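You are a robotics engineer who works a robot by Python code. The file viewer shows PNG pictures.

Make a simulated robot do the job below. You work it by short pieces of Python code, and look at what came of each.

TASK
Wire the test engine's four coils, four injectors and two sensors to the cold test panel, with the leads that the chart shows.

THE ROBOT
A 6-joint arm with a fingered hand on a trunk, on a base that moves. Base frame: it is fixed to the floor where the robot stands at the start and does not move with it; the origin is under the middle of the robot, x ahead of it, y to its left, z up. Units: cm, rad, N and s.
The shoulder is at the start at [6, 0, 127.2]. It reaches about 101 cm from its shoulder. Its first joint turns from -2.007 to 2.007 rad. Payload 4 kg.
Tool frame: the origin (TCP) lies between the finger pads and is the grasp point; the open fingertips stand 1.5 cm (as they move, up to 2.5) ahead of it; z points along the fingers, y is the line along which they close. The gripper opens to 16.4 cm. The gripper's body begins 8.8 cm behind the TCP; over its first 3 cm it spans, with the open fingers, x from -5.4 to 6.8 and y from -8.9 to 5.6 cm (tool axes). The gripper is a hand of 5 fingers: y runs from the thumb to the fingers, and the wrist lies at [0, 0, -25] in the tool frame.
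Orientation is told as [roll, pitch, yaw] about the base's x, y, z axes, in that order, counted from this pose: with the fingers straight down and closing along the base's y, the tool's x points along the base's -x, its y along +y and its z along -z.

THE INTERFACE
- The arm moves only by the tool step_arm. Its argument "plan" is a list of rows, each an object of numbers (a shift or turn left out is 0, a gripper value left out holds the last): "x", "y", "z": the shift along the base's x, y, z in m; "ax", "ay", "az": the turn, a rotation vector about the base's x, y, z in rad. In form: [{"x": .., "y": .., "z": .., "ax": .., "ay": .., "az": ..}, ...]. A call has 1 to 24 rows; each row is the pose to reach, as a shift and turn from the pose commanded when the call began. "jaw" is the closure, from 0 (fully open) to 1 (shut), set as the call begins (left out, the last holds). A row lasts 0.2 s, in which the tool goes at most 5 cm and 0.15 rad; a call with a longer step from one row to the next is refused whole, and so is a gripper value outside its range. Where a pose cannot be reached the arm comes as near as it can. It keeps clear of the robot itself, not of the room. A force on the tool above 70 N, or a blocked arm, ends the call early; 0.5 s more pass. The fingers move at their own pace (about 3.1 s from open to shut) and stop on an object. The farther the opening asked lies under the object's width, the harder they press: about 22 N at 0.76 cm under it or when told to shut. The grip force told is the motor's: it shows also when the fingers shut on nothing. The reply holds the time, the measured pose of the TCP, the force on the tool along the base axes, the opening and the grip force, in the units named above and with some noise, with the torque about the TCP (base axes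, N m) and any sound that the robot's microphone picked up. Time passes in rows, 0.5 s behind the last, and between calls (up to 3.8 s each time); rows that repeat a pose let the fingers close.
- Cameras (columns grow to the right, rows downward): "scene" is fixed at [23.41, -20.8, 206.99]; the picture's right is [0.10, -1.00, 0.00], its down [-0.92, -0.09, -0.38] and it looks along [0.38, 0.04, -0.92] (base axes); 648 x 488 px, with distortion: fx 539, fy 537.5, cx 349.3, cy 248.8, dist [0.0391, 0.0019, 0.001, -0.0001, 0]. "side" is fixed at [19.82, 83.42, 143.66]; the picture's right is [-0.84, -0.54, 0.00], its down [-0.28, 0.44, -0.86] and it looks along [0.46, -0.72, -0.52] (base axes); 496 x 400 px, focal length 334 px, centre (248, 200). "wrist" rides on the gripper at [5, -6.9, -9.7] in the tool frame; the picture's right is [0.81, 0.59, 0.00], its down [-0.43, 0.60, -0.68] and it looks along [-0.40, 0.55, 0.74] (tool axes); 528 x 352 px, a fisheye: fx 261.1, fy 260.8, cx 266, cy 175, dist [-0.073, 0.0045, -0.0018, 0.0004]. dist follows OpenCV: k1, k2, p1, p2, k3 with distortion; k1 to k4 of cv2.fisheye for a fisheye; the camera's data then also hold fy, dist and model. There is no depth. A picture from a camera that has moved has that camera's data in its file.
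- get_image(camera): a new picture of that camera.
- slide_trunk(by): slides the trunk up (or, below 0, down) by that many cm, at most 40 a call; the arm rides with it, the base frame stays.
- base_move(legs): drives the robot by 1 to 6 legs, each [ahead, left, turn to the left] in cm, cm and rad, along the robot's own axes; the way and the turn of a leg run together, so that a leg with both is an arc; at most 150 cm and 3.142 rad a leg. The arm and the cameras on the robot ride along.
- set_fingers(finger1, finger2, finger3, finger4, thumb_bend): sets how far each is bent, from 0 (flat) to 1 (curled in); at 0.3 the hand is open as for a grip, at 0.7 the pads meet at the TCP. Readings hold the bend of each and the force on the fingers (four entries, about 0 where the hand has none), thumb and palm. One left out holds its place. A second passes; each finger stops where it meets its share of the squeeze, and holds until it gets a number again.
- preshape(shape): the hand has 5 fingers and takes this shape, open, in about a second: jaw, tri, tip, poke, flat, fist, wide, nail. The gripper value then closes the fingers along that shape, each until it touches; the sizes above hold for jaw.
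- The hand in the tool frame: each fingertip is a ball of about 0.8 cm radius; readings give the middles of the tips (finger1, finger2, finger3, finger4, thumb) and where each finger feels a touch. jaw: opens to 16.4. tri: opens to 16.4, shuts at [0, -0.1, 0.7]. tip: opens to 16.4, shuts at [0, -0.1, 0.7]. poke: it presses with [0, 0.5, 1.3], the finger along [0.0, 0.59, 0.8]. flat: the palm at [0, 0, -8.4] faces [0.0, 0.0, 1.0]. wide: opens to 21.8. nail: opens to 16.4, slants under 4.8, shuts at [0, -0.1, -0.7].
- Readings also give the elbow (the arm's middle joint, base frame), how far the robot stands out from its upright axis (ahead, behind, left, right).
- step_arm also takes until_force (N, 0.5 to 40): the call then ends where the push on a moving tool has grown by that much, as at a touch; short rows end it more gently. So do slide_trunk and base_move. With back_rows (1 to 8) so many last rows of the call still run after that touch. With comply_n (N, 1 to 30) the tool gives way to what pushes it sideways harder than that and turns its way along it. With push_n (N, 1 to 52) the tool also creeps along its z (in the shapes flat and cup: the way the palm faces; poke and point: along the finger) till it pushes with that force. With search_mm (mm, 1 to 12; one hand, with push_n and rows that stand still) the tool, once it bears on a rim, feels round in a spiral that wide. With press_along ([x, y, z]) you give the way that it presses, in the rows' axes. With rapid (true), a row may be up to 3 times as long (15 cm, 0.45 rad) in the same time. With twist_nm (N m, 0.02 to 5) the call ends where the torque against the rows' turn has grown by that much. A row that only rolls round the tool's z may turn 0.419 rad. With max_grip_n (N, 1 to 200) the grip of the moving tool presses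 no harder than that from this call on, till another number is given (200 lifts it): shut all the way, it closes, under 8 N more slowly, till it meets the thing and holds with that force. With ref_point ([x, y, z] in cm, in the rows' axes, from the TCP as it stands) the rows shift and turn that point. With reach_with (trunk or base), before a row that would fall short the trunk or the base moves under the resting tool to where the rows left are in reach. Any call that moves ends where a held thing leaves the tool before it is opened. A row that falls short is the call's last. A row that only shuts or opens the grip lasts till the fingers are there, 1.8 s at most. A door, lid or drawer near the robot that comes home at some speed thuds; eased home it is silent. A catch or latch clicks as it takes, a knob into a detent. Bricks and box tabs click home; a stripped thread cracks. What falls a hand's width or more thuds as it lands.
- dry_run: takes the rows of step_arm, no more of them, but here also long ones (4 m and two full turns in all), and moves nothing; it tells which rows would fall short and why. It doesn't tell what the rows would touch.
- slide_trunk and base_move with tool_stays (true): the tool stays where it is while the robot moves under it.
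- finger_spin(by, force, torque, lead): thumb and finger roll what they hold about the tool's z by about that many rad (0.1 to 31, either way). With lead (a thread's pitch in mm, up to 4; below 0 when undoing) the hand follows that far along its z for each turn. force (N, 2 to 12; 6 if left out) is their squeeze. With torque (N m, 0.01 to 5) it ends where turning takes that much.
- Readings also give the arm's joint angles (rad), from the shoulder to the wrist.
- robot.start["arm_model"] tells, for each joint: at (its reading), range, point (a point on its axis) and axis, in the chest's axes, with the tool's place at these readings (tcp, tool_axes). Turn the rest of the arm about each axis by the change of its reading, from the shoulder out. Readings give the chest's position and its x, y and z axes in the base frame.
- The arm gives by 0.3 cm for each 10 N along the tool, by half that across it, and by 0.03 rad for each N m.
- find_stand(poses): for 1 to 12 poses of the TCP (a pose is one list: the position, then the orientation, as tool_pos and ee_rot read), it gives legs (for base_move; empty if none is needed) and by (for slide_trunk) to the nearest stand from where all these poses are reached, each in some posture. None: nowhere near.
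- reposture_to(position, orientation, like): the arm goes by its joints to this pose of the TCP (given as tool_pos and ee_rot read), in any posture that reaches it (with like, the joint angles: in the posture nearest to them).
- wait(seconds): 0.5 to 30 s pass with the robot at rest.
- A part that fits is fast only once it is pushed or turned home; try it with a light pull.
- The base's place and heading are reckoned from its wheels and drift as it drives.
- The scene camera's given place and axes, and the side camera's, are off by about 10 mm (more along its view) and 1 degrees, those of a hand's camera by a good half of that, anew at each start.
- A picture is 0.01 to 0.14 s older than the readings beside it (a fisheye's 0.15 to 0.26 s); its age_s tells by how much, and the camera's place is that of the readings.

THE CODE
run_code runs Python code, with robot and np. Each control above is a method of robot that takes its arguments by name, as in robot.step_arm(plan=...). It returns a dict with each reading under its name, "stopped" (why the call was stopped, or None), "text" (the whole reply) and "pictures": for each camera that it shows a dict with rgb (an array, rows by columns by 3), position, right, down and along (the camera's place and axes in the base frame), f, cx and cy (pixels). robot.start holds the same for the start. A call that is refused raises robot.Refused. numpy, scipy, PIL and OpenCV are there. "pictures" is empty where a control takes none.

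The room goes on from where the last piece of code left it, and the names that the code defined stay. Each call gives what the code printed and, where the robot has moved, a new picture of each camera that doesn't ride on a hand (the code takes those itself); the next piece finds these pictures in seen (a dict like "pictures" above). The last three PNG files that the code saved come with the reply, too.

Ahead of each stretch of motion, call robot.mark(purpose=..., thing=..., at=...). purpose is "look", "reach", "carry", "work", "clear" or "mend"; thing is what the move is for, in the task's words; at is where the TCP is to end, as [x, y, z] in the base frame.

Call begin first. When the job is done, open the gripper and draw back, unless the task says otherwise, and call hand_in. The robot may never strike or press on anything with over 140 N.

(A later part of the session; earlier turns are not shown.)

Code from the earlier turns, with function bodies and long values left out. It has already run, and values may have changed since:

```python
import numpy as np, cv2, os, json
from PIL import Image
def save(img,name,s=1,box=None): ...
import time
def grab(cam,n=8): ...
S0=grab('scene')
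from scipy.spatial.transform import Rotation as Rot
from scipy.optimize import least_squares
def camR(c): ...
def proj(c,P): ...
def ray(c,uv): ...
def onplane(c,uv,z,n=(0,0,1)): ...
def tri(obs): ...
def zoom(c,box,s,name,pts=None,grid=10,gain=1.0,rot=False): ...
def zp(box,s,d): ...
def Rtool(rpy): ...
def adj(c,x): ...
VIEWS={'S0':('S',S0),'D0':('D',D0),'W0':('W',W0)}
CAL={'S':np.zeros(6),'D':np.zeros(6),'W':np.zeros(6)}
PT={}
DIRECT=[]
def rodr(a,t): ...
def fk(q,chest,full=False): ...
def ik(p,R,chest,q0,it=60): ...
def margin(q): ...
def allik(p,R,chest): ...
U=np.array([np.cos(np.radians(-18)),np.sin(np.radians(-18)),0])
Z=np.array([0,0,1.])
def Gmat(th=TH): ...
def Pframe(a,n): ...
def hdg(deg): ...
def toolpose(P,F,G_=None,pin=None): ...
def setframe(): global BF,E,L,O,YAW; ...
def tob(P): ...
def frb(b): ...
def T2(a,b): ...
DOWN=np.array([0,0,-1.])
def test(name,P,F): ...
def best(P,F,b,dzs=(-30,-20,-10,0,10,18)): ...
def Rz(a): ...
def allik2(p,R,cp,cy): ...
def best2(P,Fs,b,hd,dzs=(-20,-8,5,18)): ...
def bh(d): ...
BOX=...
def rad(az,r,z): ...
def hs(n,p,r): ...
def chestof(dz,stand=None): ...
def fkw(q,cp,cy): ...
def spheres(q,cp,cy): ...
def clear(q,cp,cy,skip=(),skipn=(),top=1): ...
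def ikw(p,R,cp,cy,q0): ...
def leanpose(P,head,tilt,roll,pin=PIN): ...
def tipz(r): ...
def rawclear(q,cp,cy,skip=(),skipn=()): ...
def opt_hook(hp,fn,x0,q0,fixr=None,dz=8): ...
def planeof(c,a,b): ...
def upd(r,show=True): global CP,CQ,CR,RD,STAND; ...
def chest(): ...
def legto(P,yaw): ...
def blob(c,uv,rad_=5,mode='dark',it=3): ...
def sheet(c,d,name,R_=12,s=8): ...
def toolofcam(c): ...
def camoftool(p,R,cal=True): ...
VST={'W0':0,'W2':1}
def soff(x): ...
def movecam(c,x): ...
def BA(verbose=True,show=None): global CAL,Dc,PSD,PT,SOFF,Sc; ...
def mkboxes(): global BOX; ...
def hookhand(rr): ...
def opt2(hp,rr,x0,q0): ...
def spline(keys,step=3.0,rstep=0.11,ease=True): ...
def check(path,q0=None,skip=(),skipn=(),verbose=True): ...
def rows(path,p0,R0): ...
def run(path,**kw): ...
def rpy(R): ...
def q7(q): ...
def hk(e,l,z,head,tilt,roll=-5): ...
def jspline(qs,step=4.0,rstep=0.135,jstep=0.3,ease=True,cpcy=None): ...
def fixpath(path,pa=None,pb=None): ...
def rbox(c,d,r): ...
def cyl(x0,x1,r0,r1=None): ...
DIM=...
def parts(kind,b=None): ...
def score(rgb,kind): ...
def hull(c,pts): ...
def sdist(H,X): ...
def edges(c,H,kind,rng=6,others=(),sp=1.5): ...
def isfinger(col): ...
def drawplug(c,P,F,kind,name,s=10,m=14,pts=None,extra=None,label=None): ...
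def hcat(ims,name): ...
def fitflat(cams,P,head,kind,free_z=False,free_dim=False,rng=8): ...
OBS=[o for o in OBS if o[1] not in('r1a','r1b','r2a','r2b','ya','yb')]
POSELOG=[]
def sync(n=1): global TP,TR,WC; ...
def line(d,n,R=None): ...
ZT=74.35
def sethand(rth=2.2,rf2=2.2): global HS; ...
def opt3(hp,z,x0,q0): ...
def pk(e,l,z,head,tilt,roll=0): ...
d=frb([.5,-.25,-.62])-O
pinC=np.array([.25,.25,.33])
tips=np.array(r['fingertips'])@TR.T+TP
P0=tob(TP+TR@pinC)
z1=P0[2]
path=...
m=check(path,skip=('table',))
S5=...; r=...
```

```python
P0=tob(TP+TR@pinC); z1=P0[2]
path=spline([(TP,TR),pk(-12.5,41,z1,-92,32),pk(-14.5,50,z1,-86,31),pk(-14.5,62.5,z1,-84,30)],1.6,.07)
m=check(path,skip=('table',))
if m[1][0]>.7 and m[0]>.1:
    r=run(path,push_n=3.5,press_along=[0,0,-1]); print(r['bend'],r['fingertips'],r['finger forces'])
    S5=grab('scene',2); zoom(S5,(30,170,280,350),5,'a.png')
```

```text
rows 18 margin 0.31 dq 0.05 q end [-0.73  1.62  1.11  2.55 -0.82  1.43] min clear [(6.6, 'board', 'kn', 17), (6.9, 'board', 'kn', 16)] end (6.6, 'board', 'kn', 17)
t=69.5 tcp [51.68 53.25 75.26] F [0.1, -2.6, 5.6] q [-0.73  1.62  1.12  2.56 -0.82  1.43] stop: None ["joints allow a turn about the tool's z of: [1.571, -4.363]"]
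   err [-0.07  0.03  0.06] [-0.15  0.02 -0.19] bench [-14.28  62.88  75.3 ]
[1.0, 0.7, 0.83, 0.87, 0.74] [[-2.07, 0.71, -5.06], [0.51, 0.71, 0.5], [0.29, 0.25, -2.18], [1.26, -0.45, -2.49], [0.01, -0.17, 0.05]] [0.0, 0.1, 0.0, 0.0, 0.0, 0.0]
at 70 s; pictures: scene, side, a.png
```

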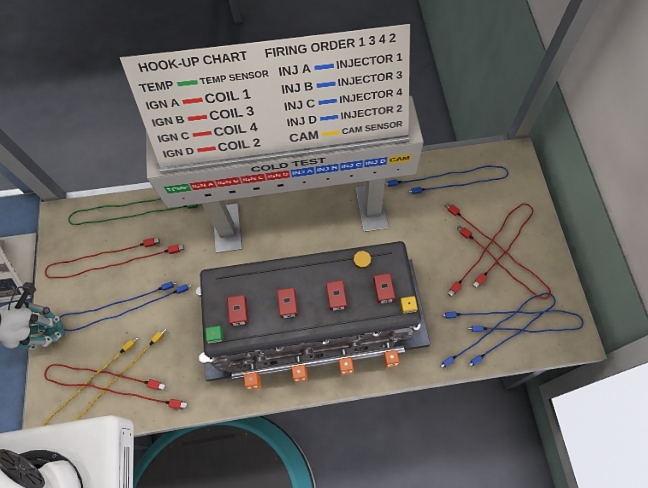

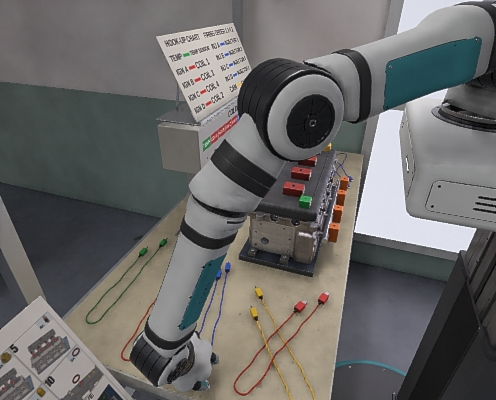

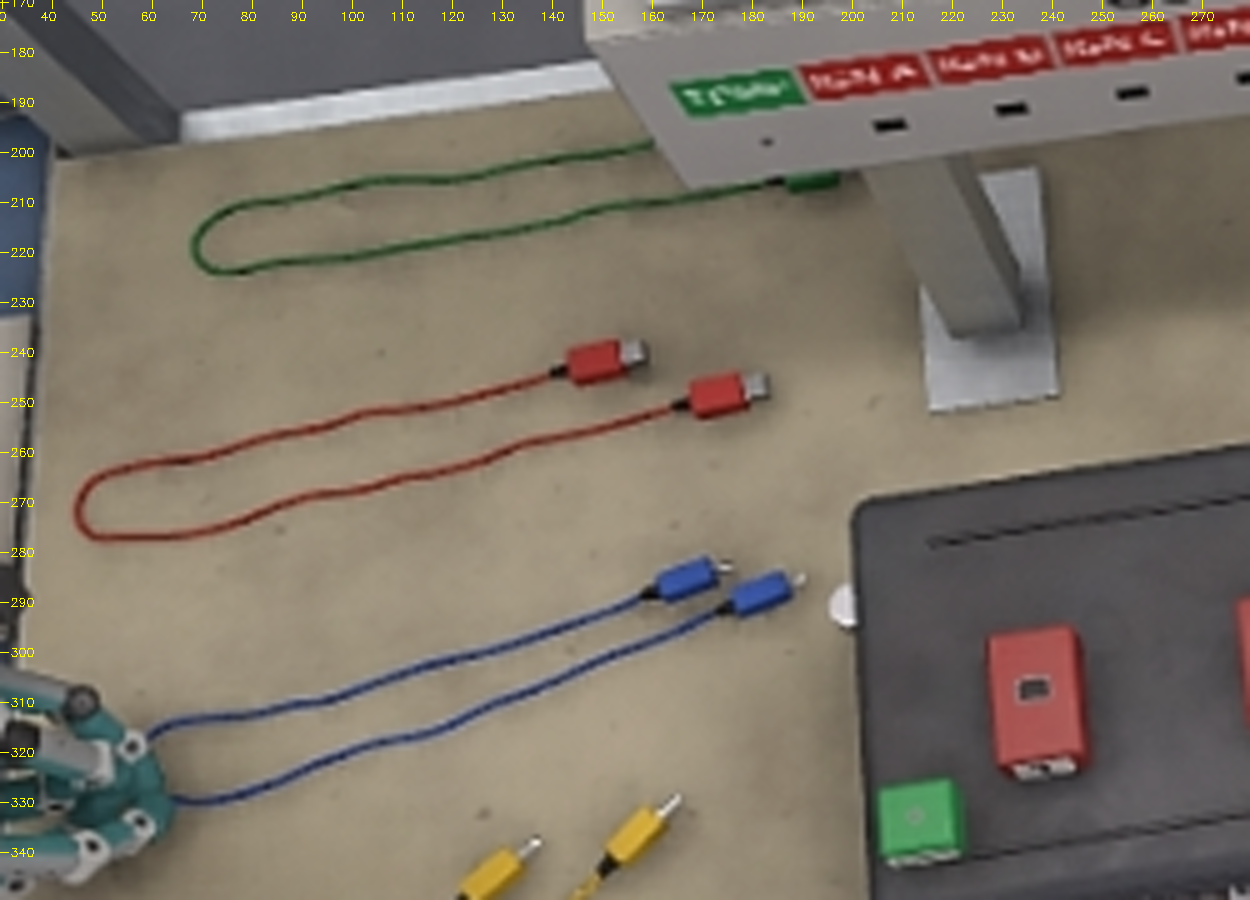

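```python
robot.mark(purpose='clear',thing='blue lead',at=(TP+[0,0,1]).round(1).tolist())
r=run(line([0,0,.7],1))
r=upd(robot.set_fingers(finger2=0.60,thumb_bend=0.59)); print(r['bend'],r['fingertips'])
sync()
TH=np.radians(38); G=Gmat(TH); PIN=0.55*U+0.42*Z; XG=-0.4
def grasp_pose(P,head,lift=0.,back=0.,G_=None):
    F=Pframe(hdg(head),DOWN); Q=np.array([P[0],P[1],ZT+.86+lift])+(XG-back)*F[:,0]
    return toolpose(Q,F,G_,PIN)
def plugfit(uv_or_P,head,kind,cams=None,name='a.png',s=9,rng=8):
    cams=cams or [adj(WC,CAL['W'])]; P=np.array(uv_or_P,float); h=ZT+DIM[kind]['b'][2]/2
    P=onplane(cams[0],P,h) if len(P)==2 else np.array([P[0],P[1],h])
    x,Es,e=fitflat(cams,P,head,kind,rng=rng)
    hcat([drawplug(c,x[:3],Pframe(hdg(x[3]),DOWN),kind,None,s,12,E_) for c,E_ in zip(cams,Es)],name)
    print('plug',x[:3],'bench',tob(x[:3]),'head %.1f (bench %.1f)'%(x[3],x[3]-YAW),'res %.2f'%e,[len(E_) for E_ in Es]); return x[:3],x[3]
PA,HA=PT['r1b'],-70.3
robot.mark(purpose='reach',thing='red lead, first plug',at=grasp_pose(PA,HA)[0].round(1).tolist())
sethand(2.8,2.8)
path=spline([(TP,TR),(TP+frb([1,-2,4])-O,TR),grasp_pose(PA,HA,5.5,7),grasp_pose(PA,HA,2.5,1.5)],3.5)
m=check(path)
if m[1][0]>.5 and m[0]>.1:
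    r=run(path); print(r['bend'],r['fingertips']); W7=sync(3)
    zoom(W7,(0,0,528,352),2.5,'c.png',grid=20)
    PA,HA=plugfit(PA,HA,'red')
```

```text
t=70.8 tcp [51.77 53.08 75.82] F [-1.5, 0.3, -0.1] q [-0.73  1.59  1.15  2.55 -0.81  1.44] stop: None ["joints allow a turn about the tool's z of: [1.571, -4.363]"]
   err [ 0.06 -0.07 -0.24] [ 0.16 -0.1  -0.09] bench [-14.24  62.8   75.76]
t=72.1 tcp [51.76 53.09 75.83] F [-0.18, -0.04, 0.17] q [-0.73  1.59  1.15  2.55 -0.81  1.44] stop: None 
[1.0, 0.61, 0.83, 0.87, 0.34] [[-2.07, 0.71, -5.06], [1.57, 2.14, 0.63], [0.29, 0.25, -2.18], [1.26, -0.45, -2.49], [-0.02, -3.19, 0.57]]
rows 12 margin 0.32 dq 0.09 q end [-0.23  1.69  0.92  2.22 -0.88  1.17] min clear [(2.2, 'table', 'f2tip', 0), (2.6, 'table', 'f2tip', 11)] end (2.6, 'table', 'f2tip', 11)
t=75.0 tcp [74.07 31.78 77.77] F [0.5, 0.3, 0.3] q [-0.23  1.67  0.94  2.23 -0.87  1.17] stop: None ["joints allow a turn about the tool's z of: [1.745, -4.189]"]
   err [-0.06 -0.07  0.08] [0.36 0.42 0.05] bench [ 1.99 36.57 77.78]
[1.0, 0.6, 0.83, 0.87, 0.59] [[-2.07, 0.71, -5.06], [1.66, 2.29, 0.56], [0.29, 0.25, -2.18], [1.26, -0.45, -2.49], [0.05, -2.22, -0.1]]
plug [75.25 29.35 74.95] bench [ 2.56 33.99 74.95] head -70.5 (bench -84.6) res 0.08 [59]
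at 75 s; pictures: scene, side, c.png, a.png
```

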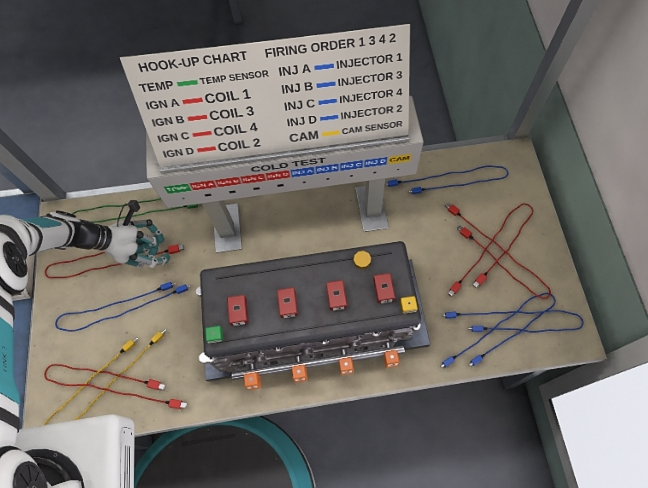

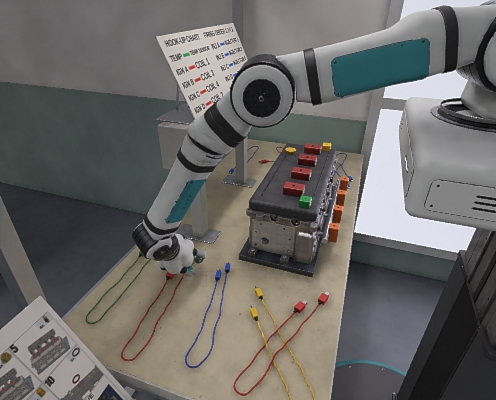

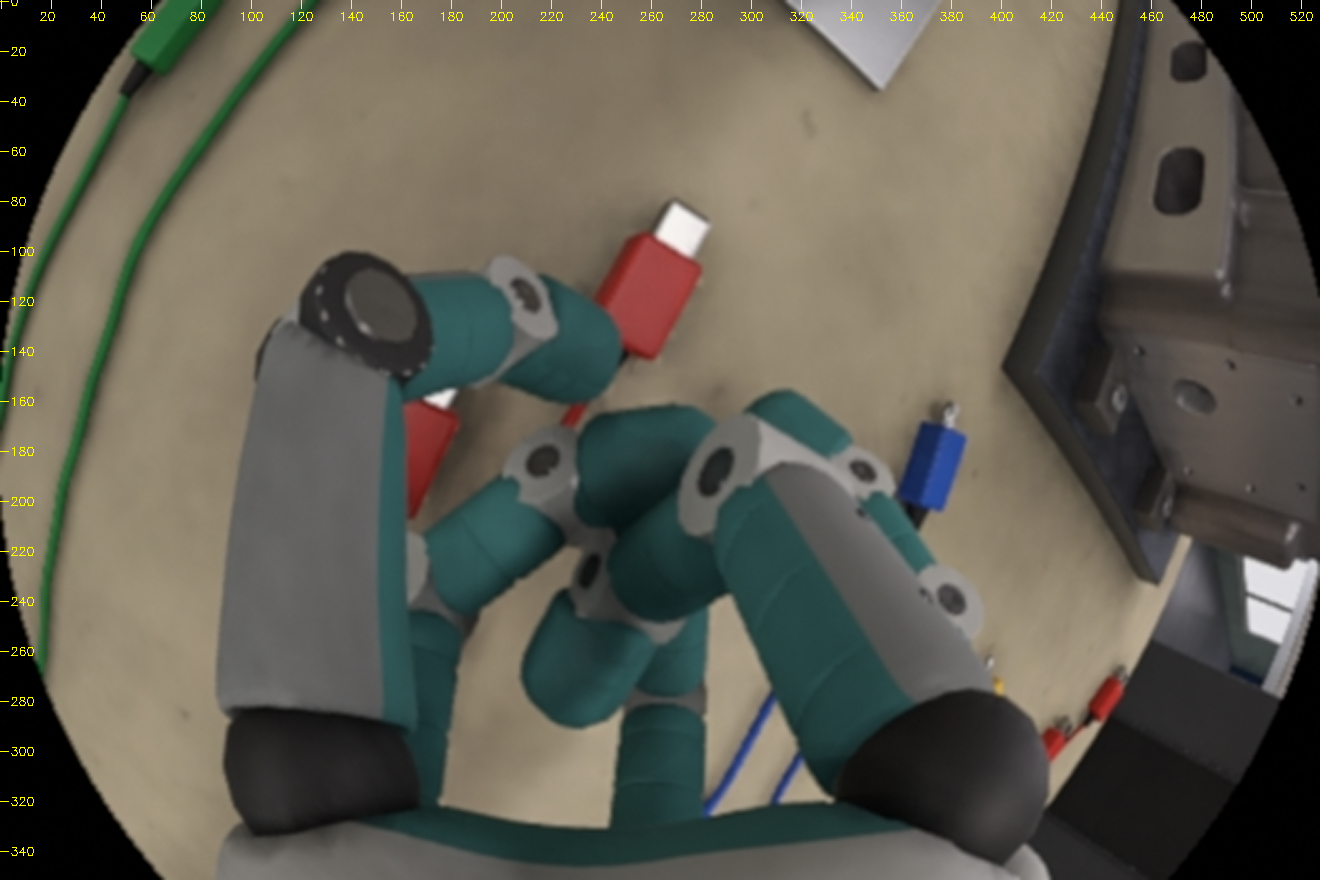

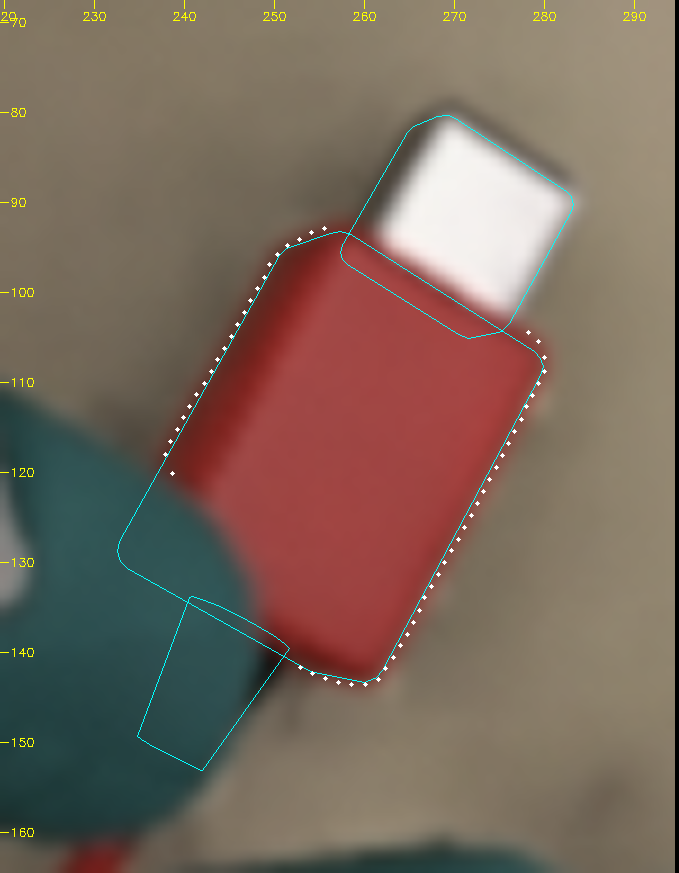

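```python
def fing(r): 
    t=np.array(r['fingertips']); print('   bend',r['bend'][1],r['bend'][4],'f2',t[1],'th',t[4],'forces',r['finger forces'],'grip',r['grip_force'])
r=upd(robot.set_fingers(thumb_bend=0.53)); fing(r); sync(2)
x,Es,e=fitflat([adj(W7,CAL['W'])],PA,HA,'red',free_dim=True); print(x,e)
VIEWS['W7']=('W',W7); VST['W7']=1
OBS.append(('W7','r1b',proj(adj(W7,CAL['W']),x[:3])[0],.7)); OBS.append(('W7','fLfl',zp((0,0),2.5,{0:(881,89)})[0],1.0)); OBS.append(('W7','ebl',zp((0,0),2.5,{0:(1002,368)})[0],1.2)); OBS.append(('W7','bolt1',zp((0,0),2.5,{0:(1118,398)})[0],1.0))
DIRECT.append(('ebl',np.array([0,0,74.35]),np.array([1e3,1e3,.08]),1))
BA(show=['W3','W4','W7'])
zoom(WC,(100,50,350,220),4,'c.png',grid=20)
```

```text
t=75.9 tcp [74.07 31.79 77.79] F [-0.02, 0.12, -0.12] q [-0.23  1.67  0.94  2.23 -0.87  1.17] stop: None 
   bend 0.6 0.53 f2 [1.66 2.29 0.56] th [-0.01 -3.89  0.52] forces [0.0, 0.0, 0.1, 0.0, 0.1, 0.0] grip 0.1
[ 75.25  29.34  74.95 -70.34   2.67   1.83   1.28] 0.06868518731595682
W3 rms 0.35 []
W4 rms 0.61 []
W7 rms 0.69 []
W [ 0.46  0.17 -0.36] [ 0.25 -0.12 -0.61] sd [0.07 0.06 0.07] [0.07 0.09 0.12]
stands {0: [0.1224, 0.17, 0.0021]} yaw 13.96
TEMP [ 75.48  18.24 104.99] [0.07 0.07 0.08] [  0.    23.23 104.99]
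CAM [ 86.69 -26.85 104.99] [0.12 0.1  0.08] [  0.   -23.23 104.99]
c1 [54.84  4.96 96.51] [0.05 0.06 0.08] [-23.23  15.32  96.51]
c4 [ 62.57 -25.96  96.51] [0.11 0.08 0.08] [-23.2  -16.54  96.51]
i1 [41.99  1.76 85.42] [0.06 0.07 0.09] [-36.48  15.32  85.42]
i4 [ 49.71 -29.15  85.41] [0.11 0.09 0.09] [-36.44 -16.54  85.41]
temp [49.11  9.04 96.16] [0.06 0.07 0.09] [-27.81  20.67  96.16]
cam [ 59.16 -31.44  96.15] [0.12 0.09 0.09] [-27.82 -21.04  96.15]
fLfl [75.33 18.35 74.59] [0.07 0.08 0.13] [-0.12 23.37 74.59]
r1b [75.2  29.36 74.92] [0.06 0.06 0.11] [ 2.42 34.09 74.92]
at 76 s; pictures: scene, side, c.png
```

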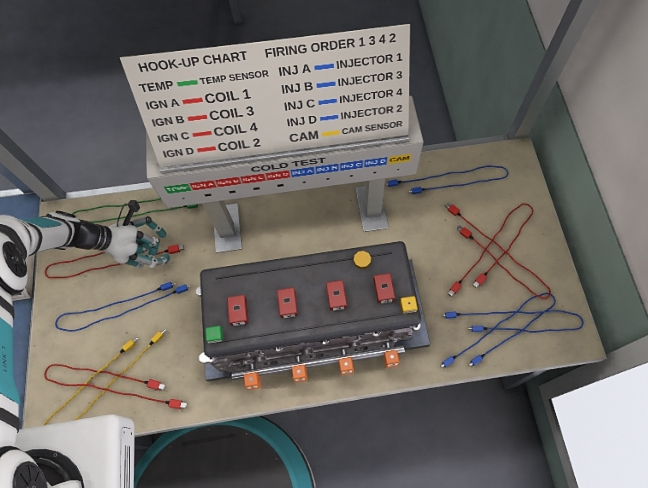

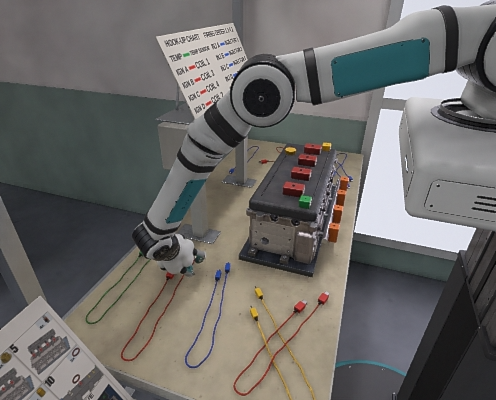

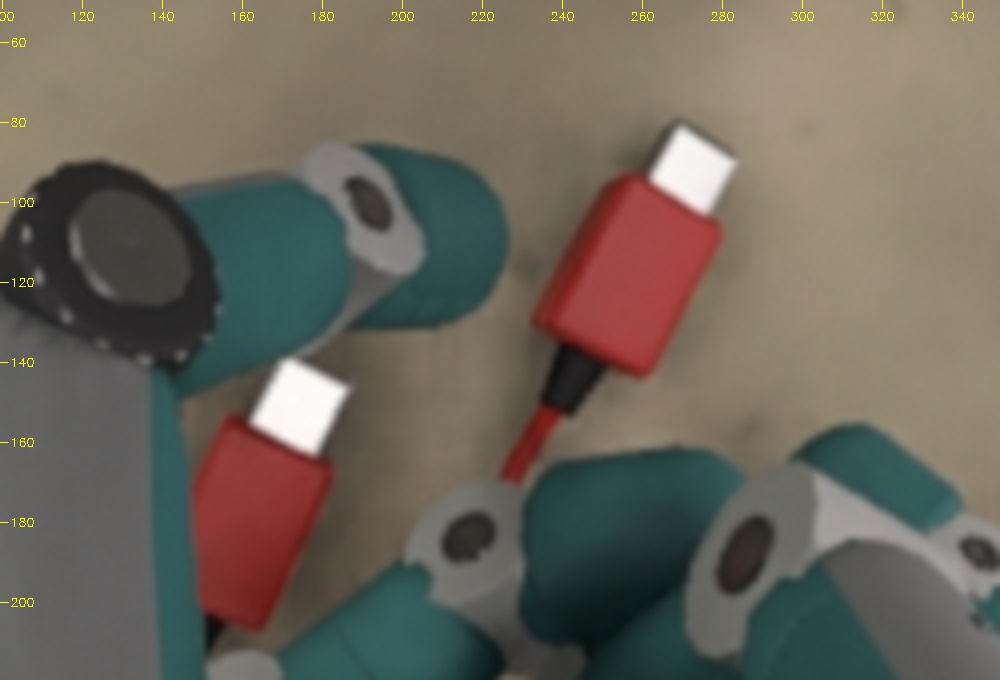

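```python
DIM['red']['b']=[2.65,1.82,1.24]; mkb=dict(BOX); mkboxes(); BOX.update({k:mkb[k] for k in('elugs','board','board2')})
ct=camoftool(np.zeros(3),np.eye(3))   # wrist camera in the tool frame
for uv in((157,228),(217,184)):
    P=onplane(ct,uv,1.1,n=(0.309,-0.951,0))-np.array([0.309,-0.951,0])*.9; print('f4 joint',P,(P-PIN)@Gmat(np.radians(35)))
TH=np.radians(35); G=Gmat(TH)
PA,HA=plugfit(PA,HA,'red')
def descend(P,head,G_=None):
    g=grasp_pose(P,head,G_=G_); path=spline([(TP,TR),grasp_pose(P,head,1.3,.1,G_),g],.9,.05)
    r=run(path,until_force=4); fing(r)
    t=np.array(r['fingertips'])[[1,4]]@TR.T+TP; F=Pframe(hdg(head),DOWN); print('   tips in plug frame',(t-P)@F,'over bench',t[:,2]-ZT)
    return r
r=descend(PA,HA)
W8=sync(2); PA2,HA2=plugfit(PA,HA,'red')
```

```text
f4 joint [-3.98 -1.5  -3.91] [-5.66 -2.66 -1.33]
f4 joint [-1.28 -0.63 -2.02] [-2.69 -0.99 -1.1 ]
plug [75.22 29.4  74.97] bench [ 2.44 34.13 74.97] head -70.0 (bench -84.0) res 0.09 [74]
t=77.7 tcp [74.95 30.42 75.27] F [0.0, 0.9, 0.2] q [-0.19  1.74  0.86  2.24 -0.83  1.11] stop: None ["joints allow a turn about the tool's z of: [1.92, -4.014]"]
   err [ 0.22 -0.09  0.04] [-0.19 -0.13  0.09] bench [ 2.52 35.07 75.27]
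   bend 0.6 0.53 f2 [1.66 2.29 0.56] th [-0.01 -3.89  0.52] forces [0.0, 0.0, 0.0, 0.0, 0.1, 0.1] grip 0.0
   tips in plug frame [[ 0.11  2.51 -0.35]
 [ 0.33 -3.89 -0.57]] over bench [0.97 1.19]
plug [75.49 29.46 74.97] bench [ 2.72 34.12 74.97] head -70.5 (bench -84.4) res 0.11 [71]
at 78 s; pictures: scene, side, a.png
```

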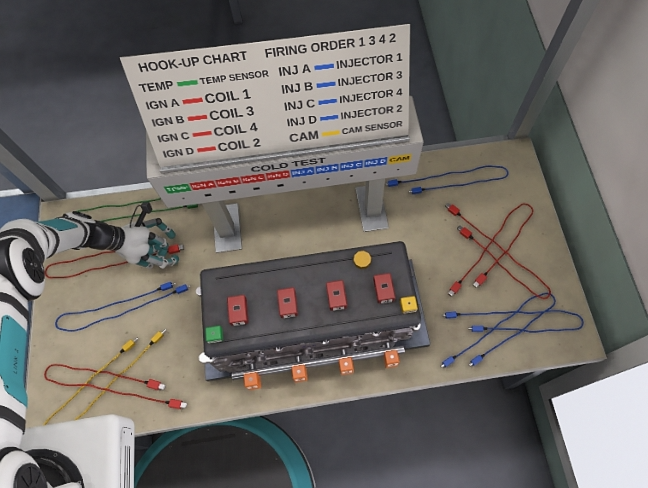

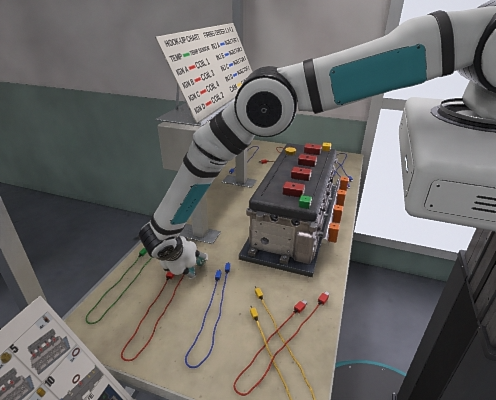

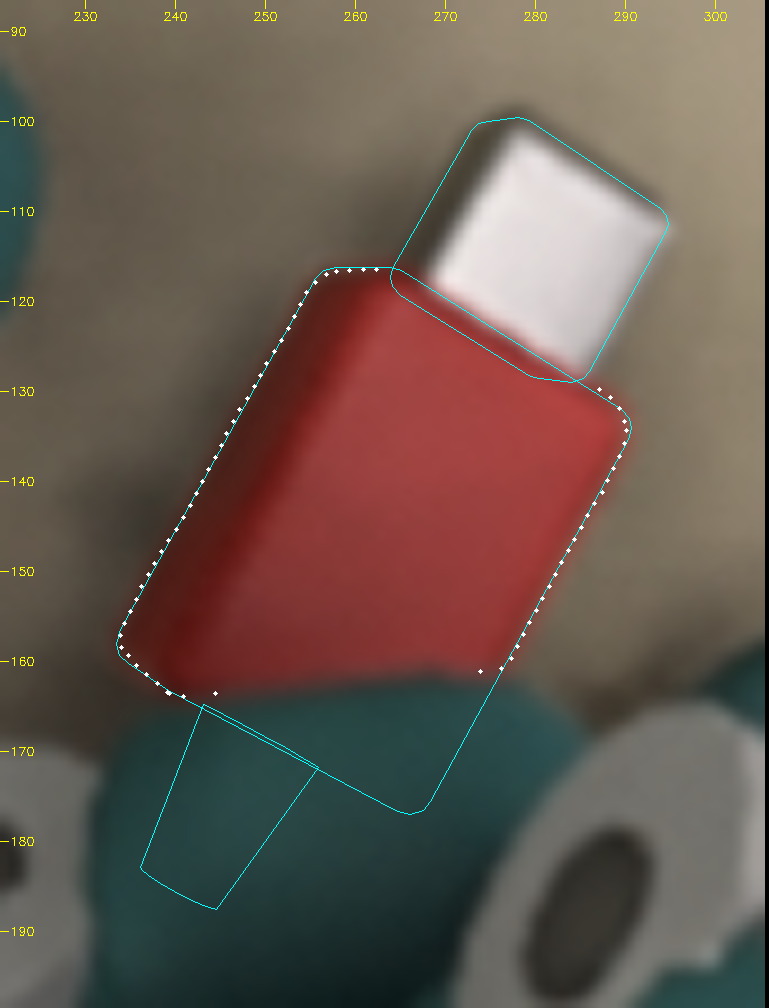

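```python
for t,a,Ra,b,Rb in POSELOG[-22:]: print(t,a,a-b,np.degrees(Rot.from_matrix(Ra@Rb.T).as_rotvec()))
r=upd(robot.set_fingers(finger2=0.75,thumb_bend=0.75)); fing(r)
r=upd(robot.wait(seconds=.6)); fing(r); print(r['text'])
W9=sync(3)
drawplug(adj(W9,CAL['W']),PA2,Pframe(hdg(HA2),DOWN),'red','a.png',8,35)
```

```text
35.1 [75.64  7.47 74.96] [ 0.01 -0.06  0.08] [ 0.02 -0.03  0.13]
43.8 [64.07 23.9  74.99] [-0.01 -0.05 -0.02] [-0.06 -0.07 -0.01]
45.0 [64.06 23.88 74.98] [-0.01 -0.06 -0.02] [-0.07 -0.04  0.07]
45.9 [67.26 20.21 76.92] [ 0.09 -0.07 -0.01] [-0.11 -0.08  0.02]
46.8 [68.84 20.93 77.49] [-0.05 -0.05  0.04] [-0.18 -0.03  0.  ]
47.9 [68.82 20.96 77.48] [-0.05 -0.06  0.04] [-0.15 -0.04  0.05]
55.3 [76.2   7.84 76.06] [ 0.06 -0.05  0.11] [ 0.05  0.01 -0.04]
55.3 [76.2   7.84 76.06] [ 0.06 -0.05  0.11] [ 0.05  0.01 -0.04]
56.5 [76.72  7.68 75.46] [-0.02 -0.15 -0.09] [ 0.01 -0.09 -0.06]
58.4 [76.69  7.67 75.45] [-0.02 -0.15 -0.1 ] [-0.09 -0.1   0.02]
60.9 [74.66  9.85 75.3 ] [ 0.02 -0.09 -0.04] [-0.21  0.   -0.03]
65.6 [63.47 30.04 75.23] [ 0.12  0.11 -0.01] [-0.07 -0.06  0.11]
69.5 [51.88 53.28 75.3 ] [0.2  0.03 0.04] [-0.01  0.04  0.03]
70.8 [51.94 53.21 75.76] [ 0.17  0.13 -0.06] [-0.08 -0.06 -0.06]
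72.1 [51.94 53.22 75.76] [ 0.18  0.13 -0.07] [-0.08 -0.07 -0.05]
75.0 [74.07 31.72 77.78] [-0.   -0.06  0.01] [-0.03  0.07 -0.06]
75.0 [74.07 31.72 77.78] [-0.   -0.06  0.01] [-0.03  0.07 -0.06]
75.9 [74.05 31.72 77.79] [-0.02 -0.07 -0.  ] [-0.03  0.04 -0.04]
77.7 [75.07 30.34 75.27] [ 0.12 -0.08  0.  ] [-0.01 -0.04  0.03]
77.7 [75.07 30.34 75.27] [ 0.12 -0.08  0.  ] [-0.01 -0.04  0.03]
t=78.9 tcp [75.   30.45 75.42] F [0.42, -0.08, 0.81] q [-0.19  1.73  0.86  2.24 -0.83  1.11] stop: None ['touch: [-, [0.57, 1.15, 1.08], -, -, [0.17, -0.91, 0.76]]']
   bend 0.65 0.7 f2 [0.79 1.43 0.83] th [ 0.01 -1.45  0.69] forces [0.0, 15.6, 0.1, 0.0, 11.5, 0.0] grip 13.9
t=79.5 tcp [75.02 30.48 75.45] F [1.93, 0.45, 4.24] q [-0.19  1.73  0.86  2.24 -0.83  1.11] stop: None ['touch: [-, [0.71, 1.09, 0.96], -, -, [0.29, -0.8, 0.8]]']
   bend 0.64 0.7 f2 [0.91 1.61 0.8 ] th [ 0.01 -1.2   0.67] forces [0.0, 15.1, 0.1, 0.0, 12.7, 0.0] grip 14.0
clock: 79.5
tool_pos: [75.02, 30.48, 75.45]
ee_rot: [-0.217, 0.581, 1.544]
wrist_force: [2.0, 1.2, 4.1]
mean force: [1.93, 0.45, 4.24]
ft_torque: [-0.01, 0.02, -0.01]
grip_width: 4.83
grip_force: 14.0
shape: fingers
bend: [1.0, 0.64, 0.83, 0.87, 0.7]
finger forces: [0.0, 15.1, 0.1, 0.0, 12.7, 0.0]
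fingertips: [[-2.07, 0.71, -5.06], [0.91, 1.61, 0.8], [0.29, 0.25, -2.18], [1.26, -0.45, -2.49], [0.01, -1.2, 0.67]]
touch: [-, [0.71, 1.09, 0.96], -, -, [0.29, -0.8, 0.8]]
joint angles: [-0.188, 1.733, 0.0, 0.864, 2.243, -0.827, 1.11]
elbow: [47.69, 33.86, 128.72]
trunk travel left (down, up): [-90.9, 8.1]
robot x, y, heading: [10.53, 18.26, 0.238]
stands out: [72.7, 33.2, 30.8, 30.8]
chest position: [10.97, 18.47, 138.11]
chest axes: [[0.9718, 0.2359, -0.002], [-0.2359, 0.9718, -0.0013], [0.0016, 0.0017, 1.0]]
at 80 s; pictures: scene, side, a.png
```

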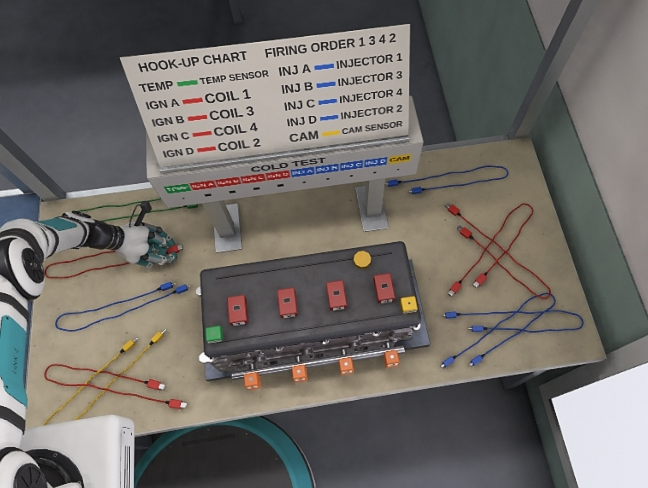

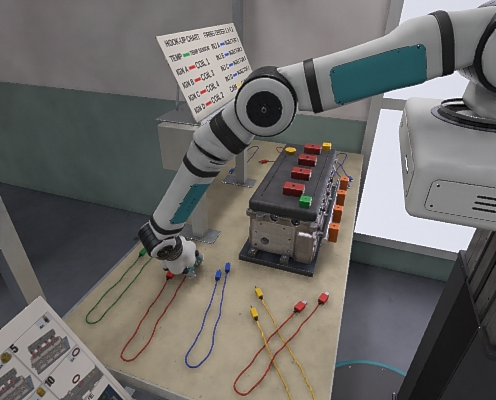

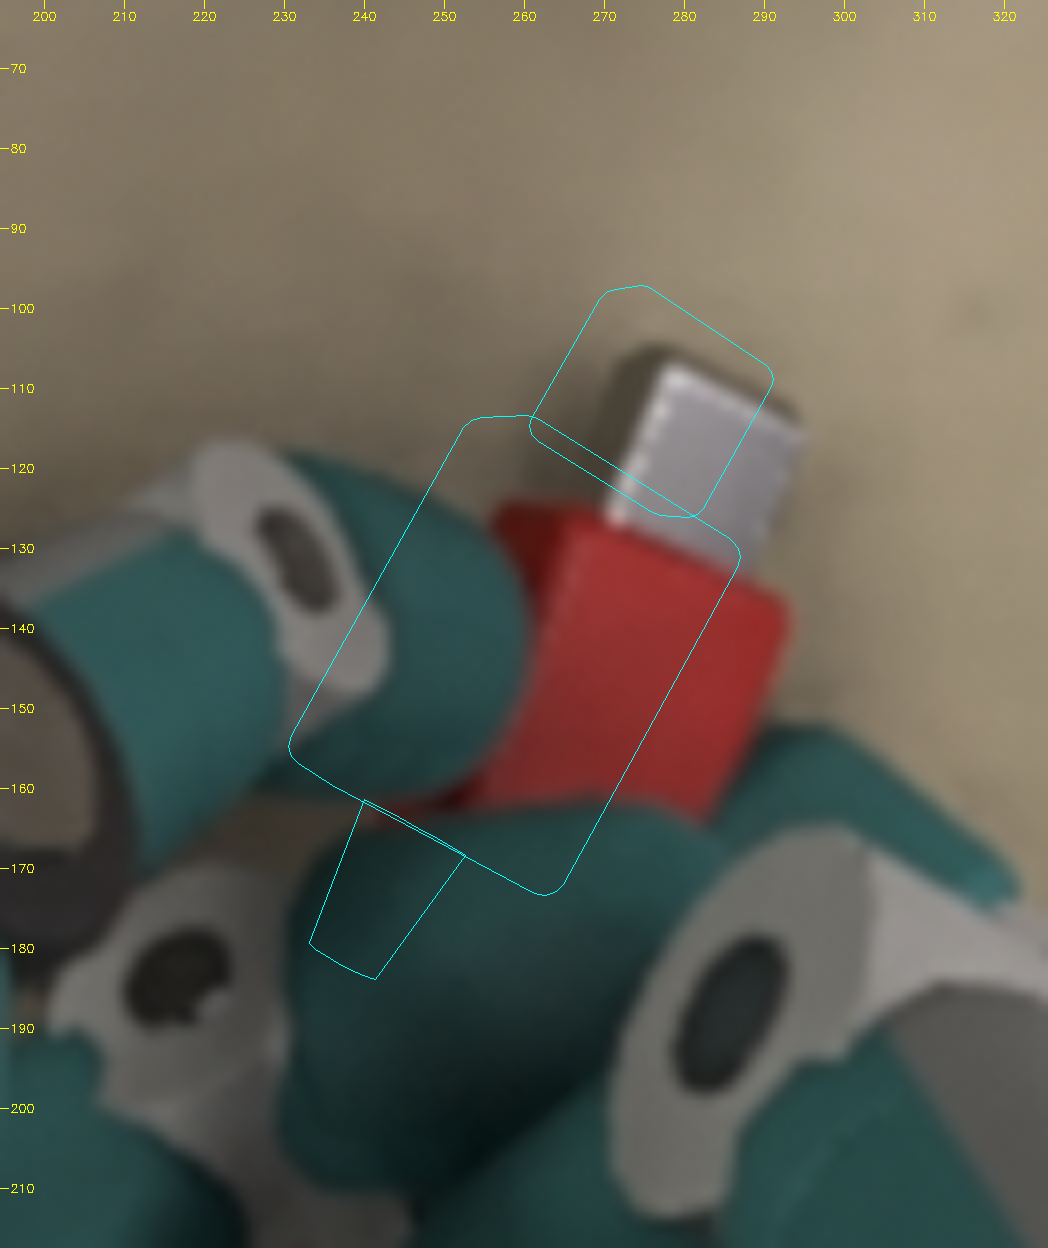

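```python
from scipy.special import ndtr
from scipy.ndimage import gaussian_filter, binary_dilation
def tealmask(im):
    r,g,b=im[...,0],im[...,1],im[...,2]; s=r+g+b+15
    return ((g-r)/s>.055)&((b-r)/s>.05)&(np.abs(g-b)/s<.06)
def ccw(H):
    a=np.sum(H[:,0]*np.roll(H[:,1],-1)-H[:,1]*np.roll(H[:,0],-1)); return H if a>0 else H[::-1]
def boxfaces(c,P,F,cen,d):
    cl=(c['position']-P)@F-cen; out=[]
    for ax in range(3):
        for sg in(-1,1):
            if sg*cl[ax]>d[ax]/2+.6:
                i,j=[k for k in range(3) if k!=ax]; Q=np.zeros((4,3)); Q[:,ax]=sg*d[ax]/2; Q[:,i]=np.array([-1,1,1,-1])*d[i]/2; Q[:,j]=np.array([-1,-1,1,1])*d[j]/2
                out.append(((ax,sg),Q+cen))
    return out
def layers(c,P,F,kind,X,sig,faces):
    pa=parts(kind); ms=[ndtr(-sdist(hull(c,p@F.T+P),X)/sig) for p in pa]; out=[]; left=np.ones(len(X))
    for i in faces['order']:
        m=ms[i]*left; left=left*(1-ms[i]); fs=faces.get(i)
        if fs:
            w=np.array([np.exp(np.clip(-.85*sdist(ccw(proj(c,Q@F.T+P)),X)/(sig*1.2),-30,30)) for _,Q in fs]); w/=w.sum(0); out+=[m*x for x in w]
        else: out.append(m)
    return np.array(out),left
def fit6(c,P,F,kind,sp=(.5,.5,.4),sr=(12,12,12),sigs=(3,2,1.3,1,1),P0=None,F0=None,wgt=1.):
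    """pose of a plug from one picture; sp, sr: prior spread along / about its own axes"""
    im0=c['f32'] if 'f32' in c else c['rgb'].astype(np.float32); h,w=im0.shape[:2]; P0=P if P0 is None else P0; F0=F if F0 is None else F0
    x=np.r_[(P-P0)@F0,Rot.from_matrix(F0.T@F).as_rotvec()]; pose=lambda x:(P0+F0@x[:3],F0@Rot.from_rotvec(x[3:]).as_matrix()); d=DIM[kind]
    tm=binary_dilation(tealmask(gaussian_filter(im0,(.7,.7,0))),iterations=2)
    for sig in sigs:
        P,F=pose(x); cl=(c['position']-P)@F
        faces={0:boxfaces(c,P,F,np.zeros(3),d['b']),'order':([1] if cl[0]>d['b'][0]/2 else [])+([2] if cl[0]<-d['b'][0]/2 else [])+[0]}
        faces['order']+=[i for i in(1,2) if i not in faces['order']]
        if kind=='red': faces[1]=[f for f in boxfaces(c,P,F,np.array([d['b'][0]/2+d['t'][0]/2,0,0]),d['t']) if f[0]!=(0,-1)]
        Hs=[hull(c,p@F.T+P) for p in parts(kind)]; A=np.vstack(Hs); x0,y0=np.maximum(A.min(0)-16,0).astype(int); x1,y1=np.minimum(A.max(0)+16,[w,h]).astype(int)
        yy,xx=np.mgrid[y0:y1,x0:x1]; X=np.c_[xx.ravel(),yy.ravel()].astype(float); sd=np.min([sdist(H,X) for H in Hs],0).reshape(xx.shape); ok=~tm[y0:y1,x0:x1]
        win=im0[y0:y1,x0:x1]; sb=np.sqrt(max(sig**2-1,1e-3)); nc=lambda m,s:gaussian_filter(win*m[...,None],(s,s,0))/(gaussian_filter(m*1.,s)[...,None]+1e-6)
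        mb=ok&(sd>1.5+sig*.7)&(score(win,kind)<.9 if sig>1.1 else True); bg=nc(mb,2.2); okb=gaussian_filter(mb*1.,2.2)>2e-3; I=nc(ok,sb)
        use=ok&(sd<2+1.5*sig)&(okb|(sd<-2*sig)); Xs=X[use.ravel()]; I=I[use]; bg=bg[use]; xy=(Xs-Xs.mean(0))/20
        for k in range(2):
            Lr,left=layers(c,*pose(x),kind,Xs,sig,faces); Am=np.vstack([Lr,Lr*xy[:,0],Lr*xy[:,1]]).T; n=len(Lr); T_=I-left[:,None]*bg; ww=np.ones(len(I))
            for it in range(3):
                C=np.linalg.solve((Am.T*ww)@Am+np.diag(np.r_[np.full(n,1e-2),np.full(2*n,3. if sig<1.5 else 100.)]),(Am.T*ww)@T_); ww=1/(1+((Am@C-T_)**2).mean(1)/100)
            col=C[:n,None,:]+C[n:2*n,None,:]*xy[None,:,0,None]+C[2*n:,None,:]*xy[None,:,1,None]
            def res(y):
                Lr,left=layers(c,*pose(y),kind,Xs,sig,faces); e=((Lr[:,:,None]*col).sum(0)+left[:,None]*bg-I)/8
                e=e/np.sqrt(np.sqrt(1+(e**2).mean(1)/2))[:,None]
                return np.r_[e.ravel()*.22*wgt/sig,y[:3]/np.array(sp),y[3:]/np.radians(sr)]
            s=least_squares(res,x,x_scale=[.1,.1,.1,.05,.05,.05],max_nfev=6,diff_step=None); x=s.x
    sdv=np.sqrt(np.diag(np.linalg.inv(s.jac.T@s.jac))); P,F=pose(x)
    return P,F,dict(x=np.r_[x[:3],np.degrees(x[3:])].round(2),sd=np.r_[sdv[:3],np.degrees(sdv[3:])].round(2),cost=round(s.cost/len(Xs)*1e3,1))
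def drawfit(c,P,F,kind,name,s=9,m=22,extra=None):
    Hs=[hull(c,p@F.T+P) for p in parts(kind)]; A=np.vstack(Hs+([np.atleast_2d(extra)] if extra is not None else [])); h,w=c['rgb'].shape[:2]
    x0,y0=np.maximum(A.min(0)-m,0).astype(int); x1,y1=np.minimum(A.max(0)+m,[w,h]).astype(int); im=zoom(c,(x0,y0,x1,y1),s,None,extra)
    for H in Hs[:2]+[proj(c,Q@F.T+P) for _,Q in boxfaces(c,P,F,np.zeros(3),DIM[kind]['b']) if _[0]==2]: cv2.polylines(im,[((H-[x0,y0]+.5)*s).astype(np.int32)],True,(0,255,255),1)
    if name: Image.fromarray(im).save(name)
    return im
def tcam(c): d=camoftool(np.zeros(3),np.eye(3)); d['rgb']=c['rgb']; d['f32']=c['f32']; return d
t0=time.time()
# test on the picture before closing: the plug lay flat
p8,R8=toolofcam(W8); Pt=R8.T@(PA2-p8); Ft=R8.T@Pframe(hdg(HA2),DOWN)
P_,F_,inf=fit6(tcam(W8),Pt,Ft,'red'); print('flat test',inf,time.time()-t0); a=drawfit(tcam(W8),P_,F_,'red',None)
HP,HF,inf=fit6(tcam(W9),Pt+Ft@[-.1,.3,0],Ft,'red'); print('closed',inf); b=drawfit(tcam(W9),HP,HF,'red',None)
robot.mark(purpose='carry',thing='red lead to IGN A',at=(PT['IGNA']-2*E).round(1).tolist())
r=run(line([0,0,4.],3)); fing(r); W10=sync(3)
HP,HF,inf=fit6(tcam(W10),HP,HF,'red'); print('lifted',inf,'vs nominal',(HP-PIN)@G,np.degrees(Rot.from_matrix(G.T@HF).as_rotvec())); c_=drawfit(tcam(W10),HP,HF,'red',None)
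hcat([a,b,c_],'a.png'); print((np.array(r['fingertips'])[[1,4]]-HP)@HF)
```

```text
flat test {'x': array([ 0.02,  0.05,  0.12,  4.22, -6.02,  1.42]), 'sd': array([0.01, 0.02, 0.06, 0.47, 0.7 , 0.31]), 'cost': np.float64(33.4)} 10.339191913604736
closed {'x': array([-0.1 ,  0.16,  0.01,  7.23, -2.95, -7.48]), 'sd': array([0.02, 0.05, 0.12, 0.8 , 1.59, 0.76]), 'cost': np.float64(36.6)}
t=80.6 tcp [74.74 30.44 79.07] F [-1.7, -0.3, -0.3] q [-0.19  1.6   1.03  2.22 -0.8   1.15] stop: None ['touch: [-, [0.57, 1.27, 0.66], -, -, [0.08, -0.62, 0.67]]', "joints allow a turn about the tool's z of: [1.745, -4.014]"]
   err [-0.08 -0.   -0.33] [ 0.11  0.11 -0.05] bench [ 2.28 35.15 79.18]
   bend 0.64 0.7 f2 [0.72 1.79 0.87] th [ 0.08 -1.05  0.63] forces [0.0, 11.0, 0.0, 0.0, 11.1, 0.0] grip 11.1
lifted {'x': array([-0.14,  0.03, -0.1 ,  4.09,  1.86,  1.12]), 'sd': array([0.02, 0.05, 0.08, 0.77, 1.28, 0.79]), 'cost': np.float64(41.9)} vs nominal [-0.06  0.42  0.19] [11.36 -1.59 -5.55]
[[-0.17  1.55  0.12]
 [ 0.2  -1.34  0.34]]
at 81 s; pictures: scene, side
```

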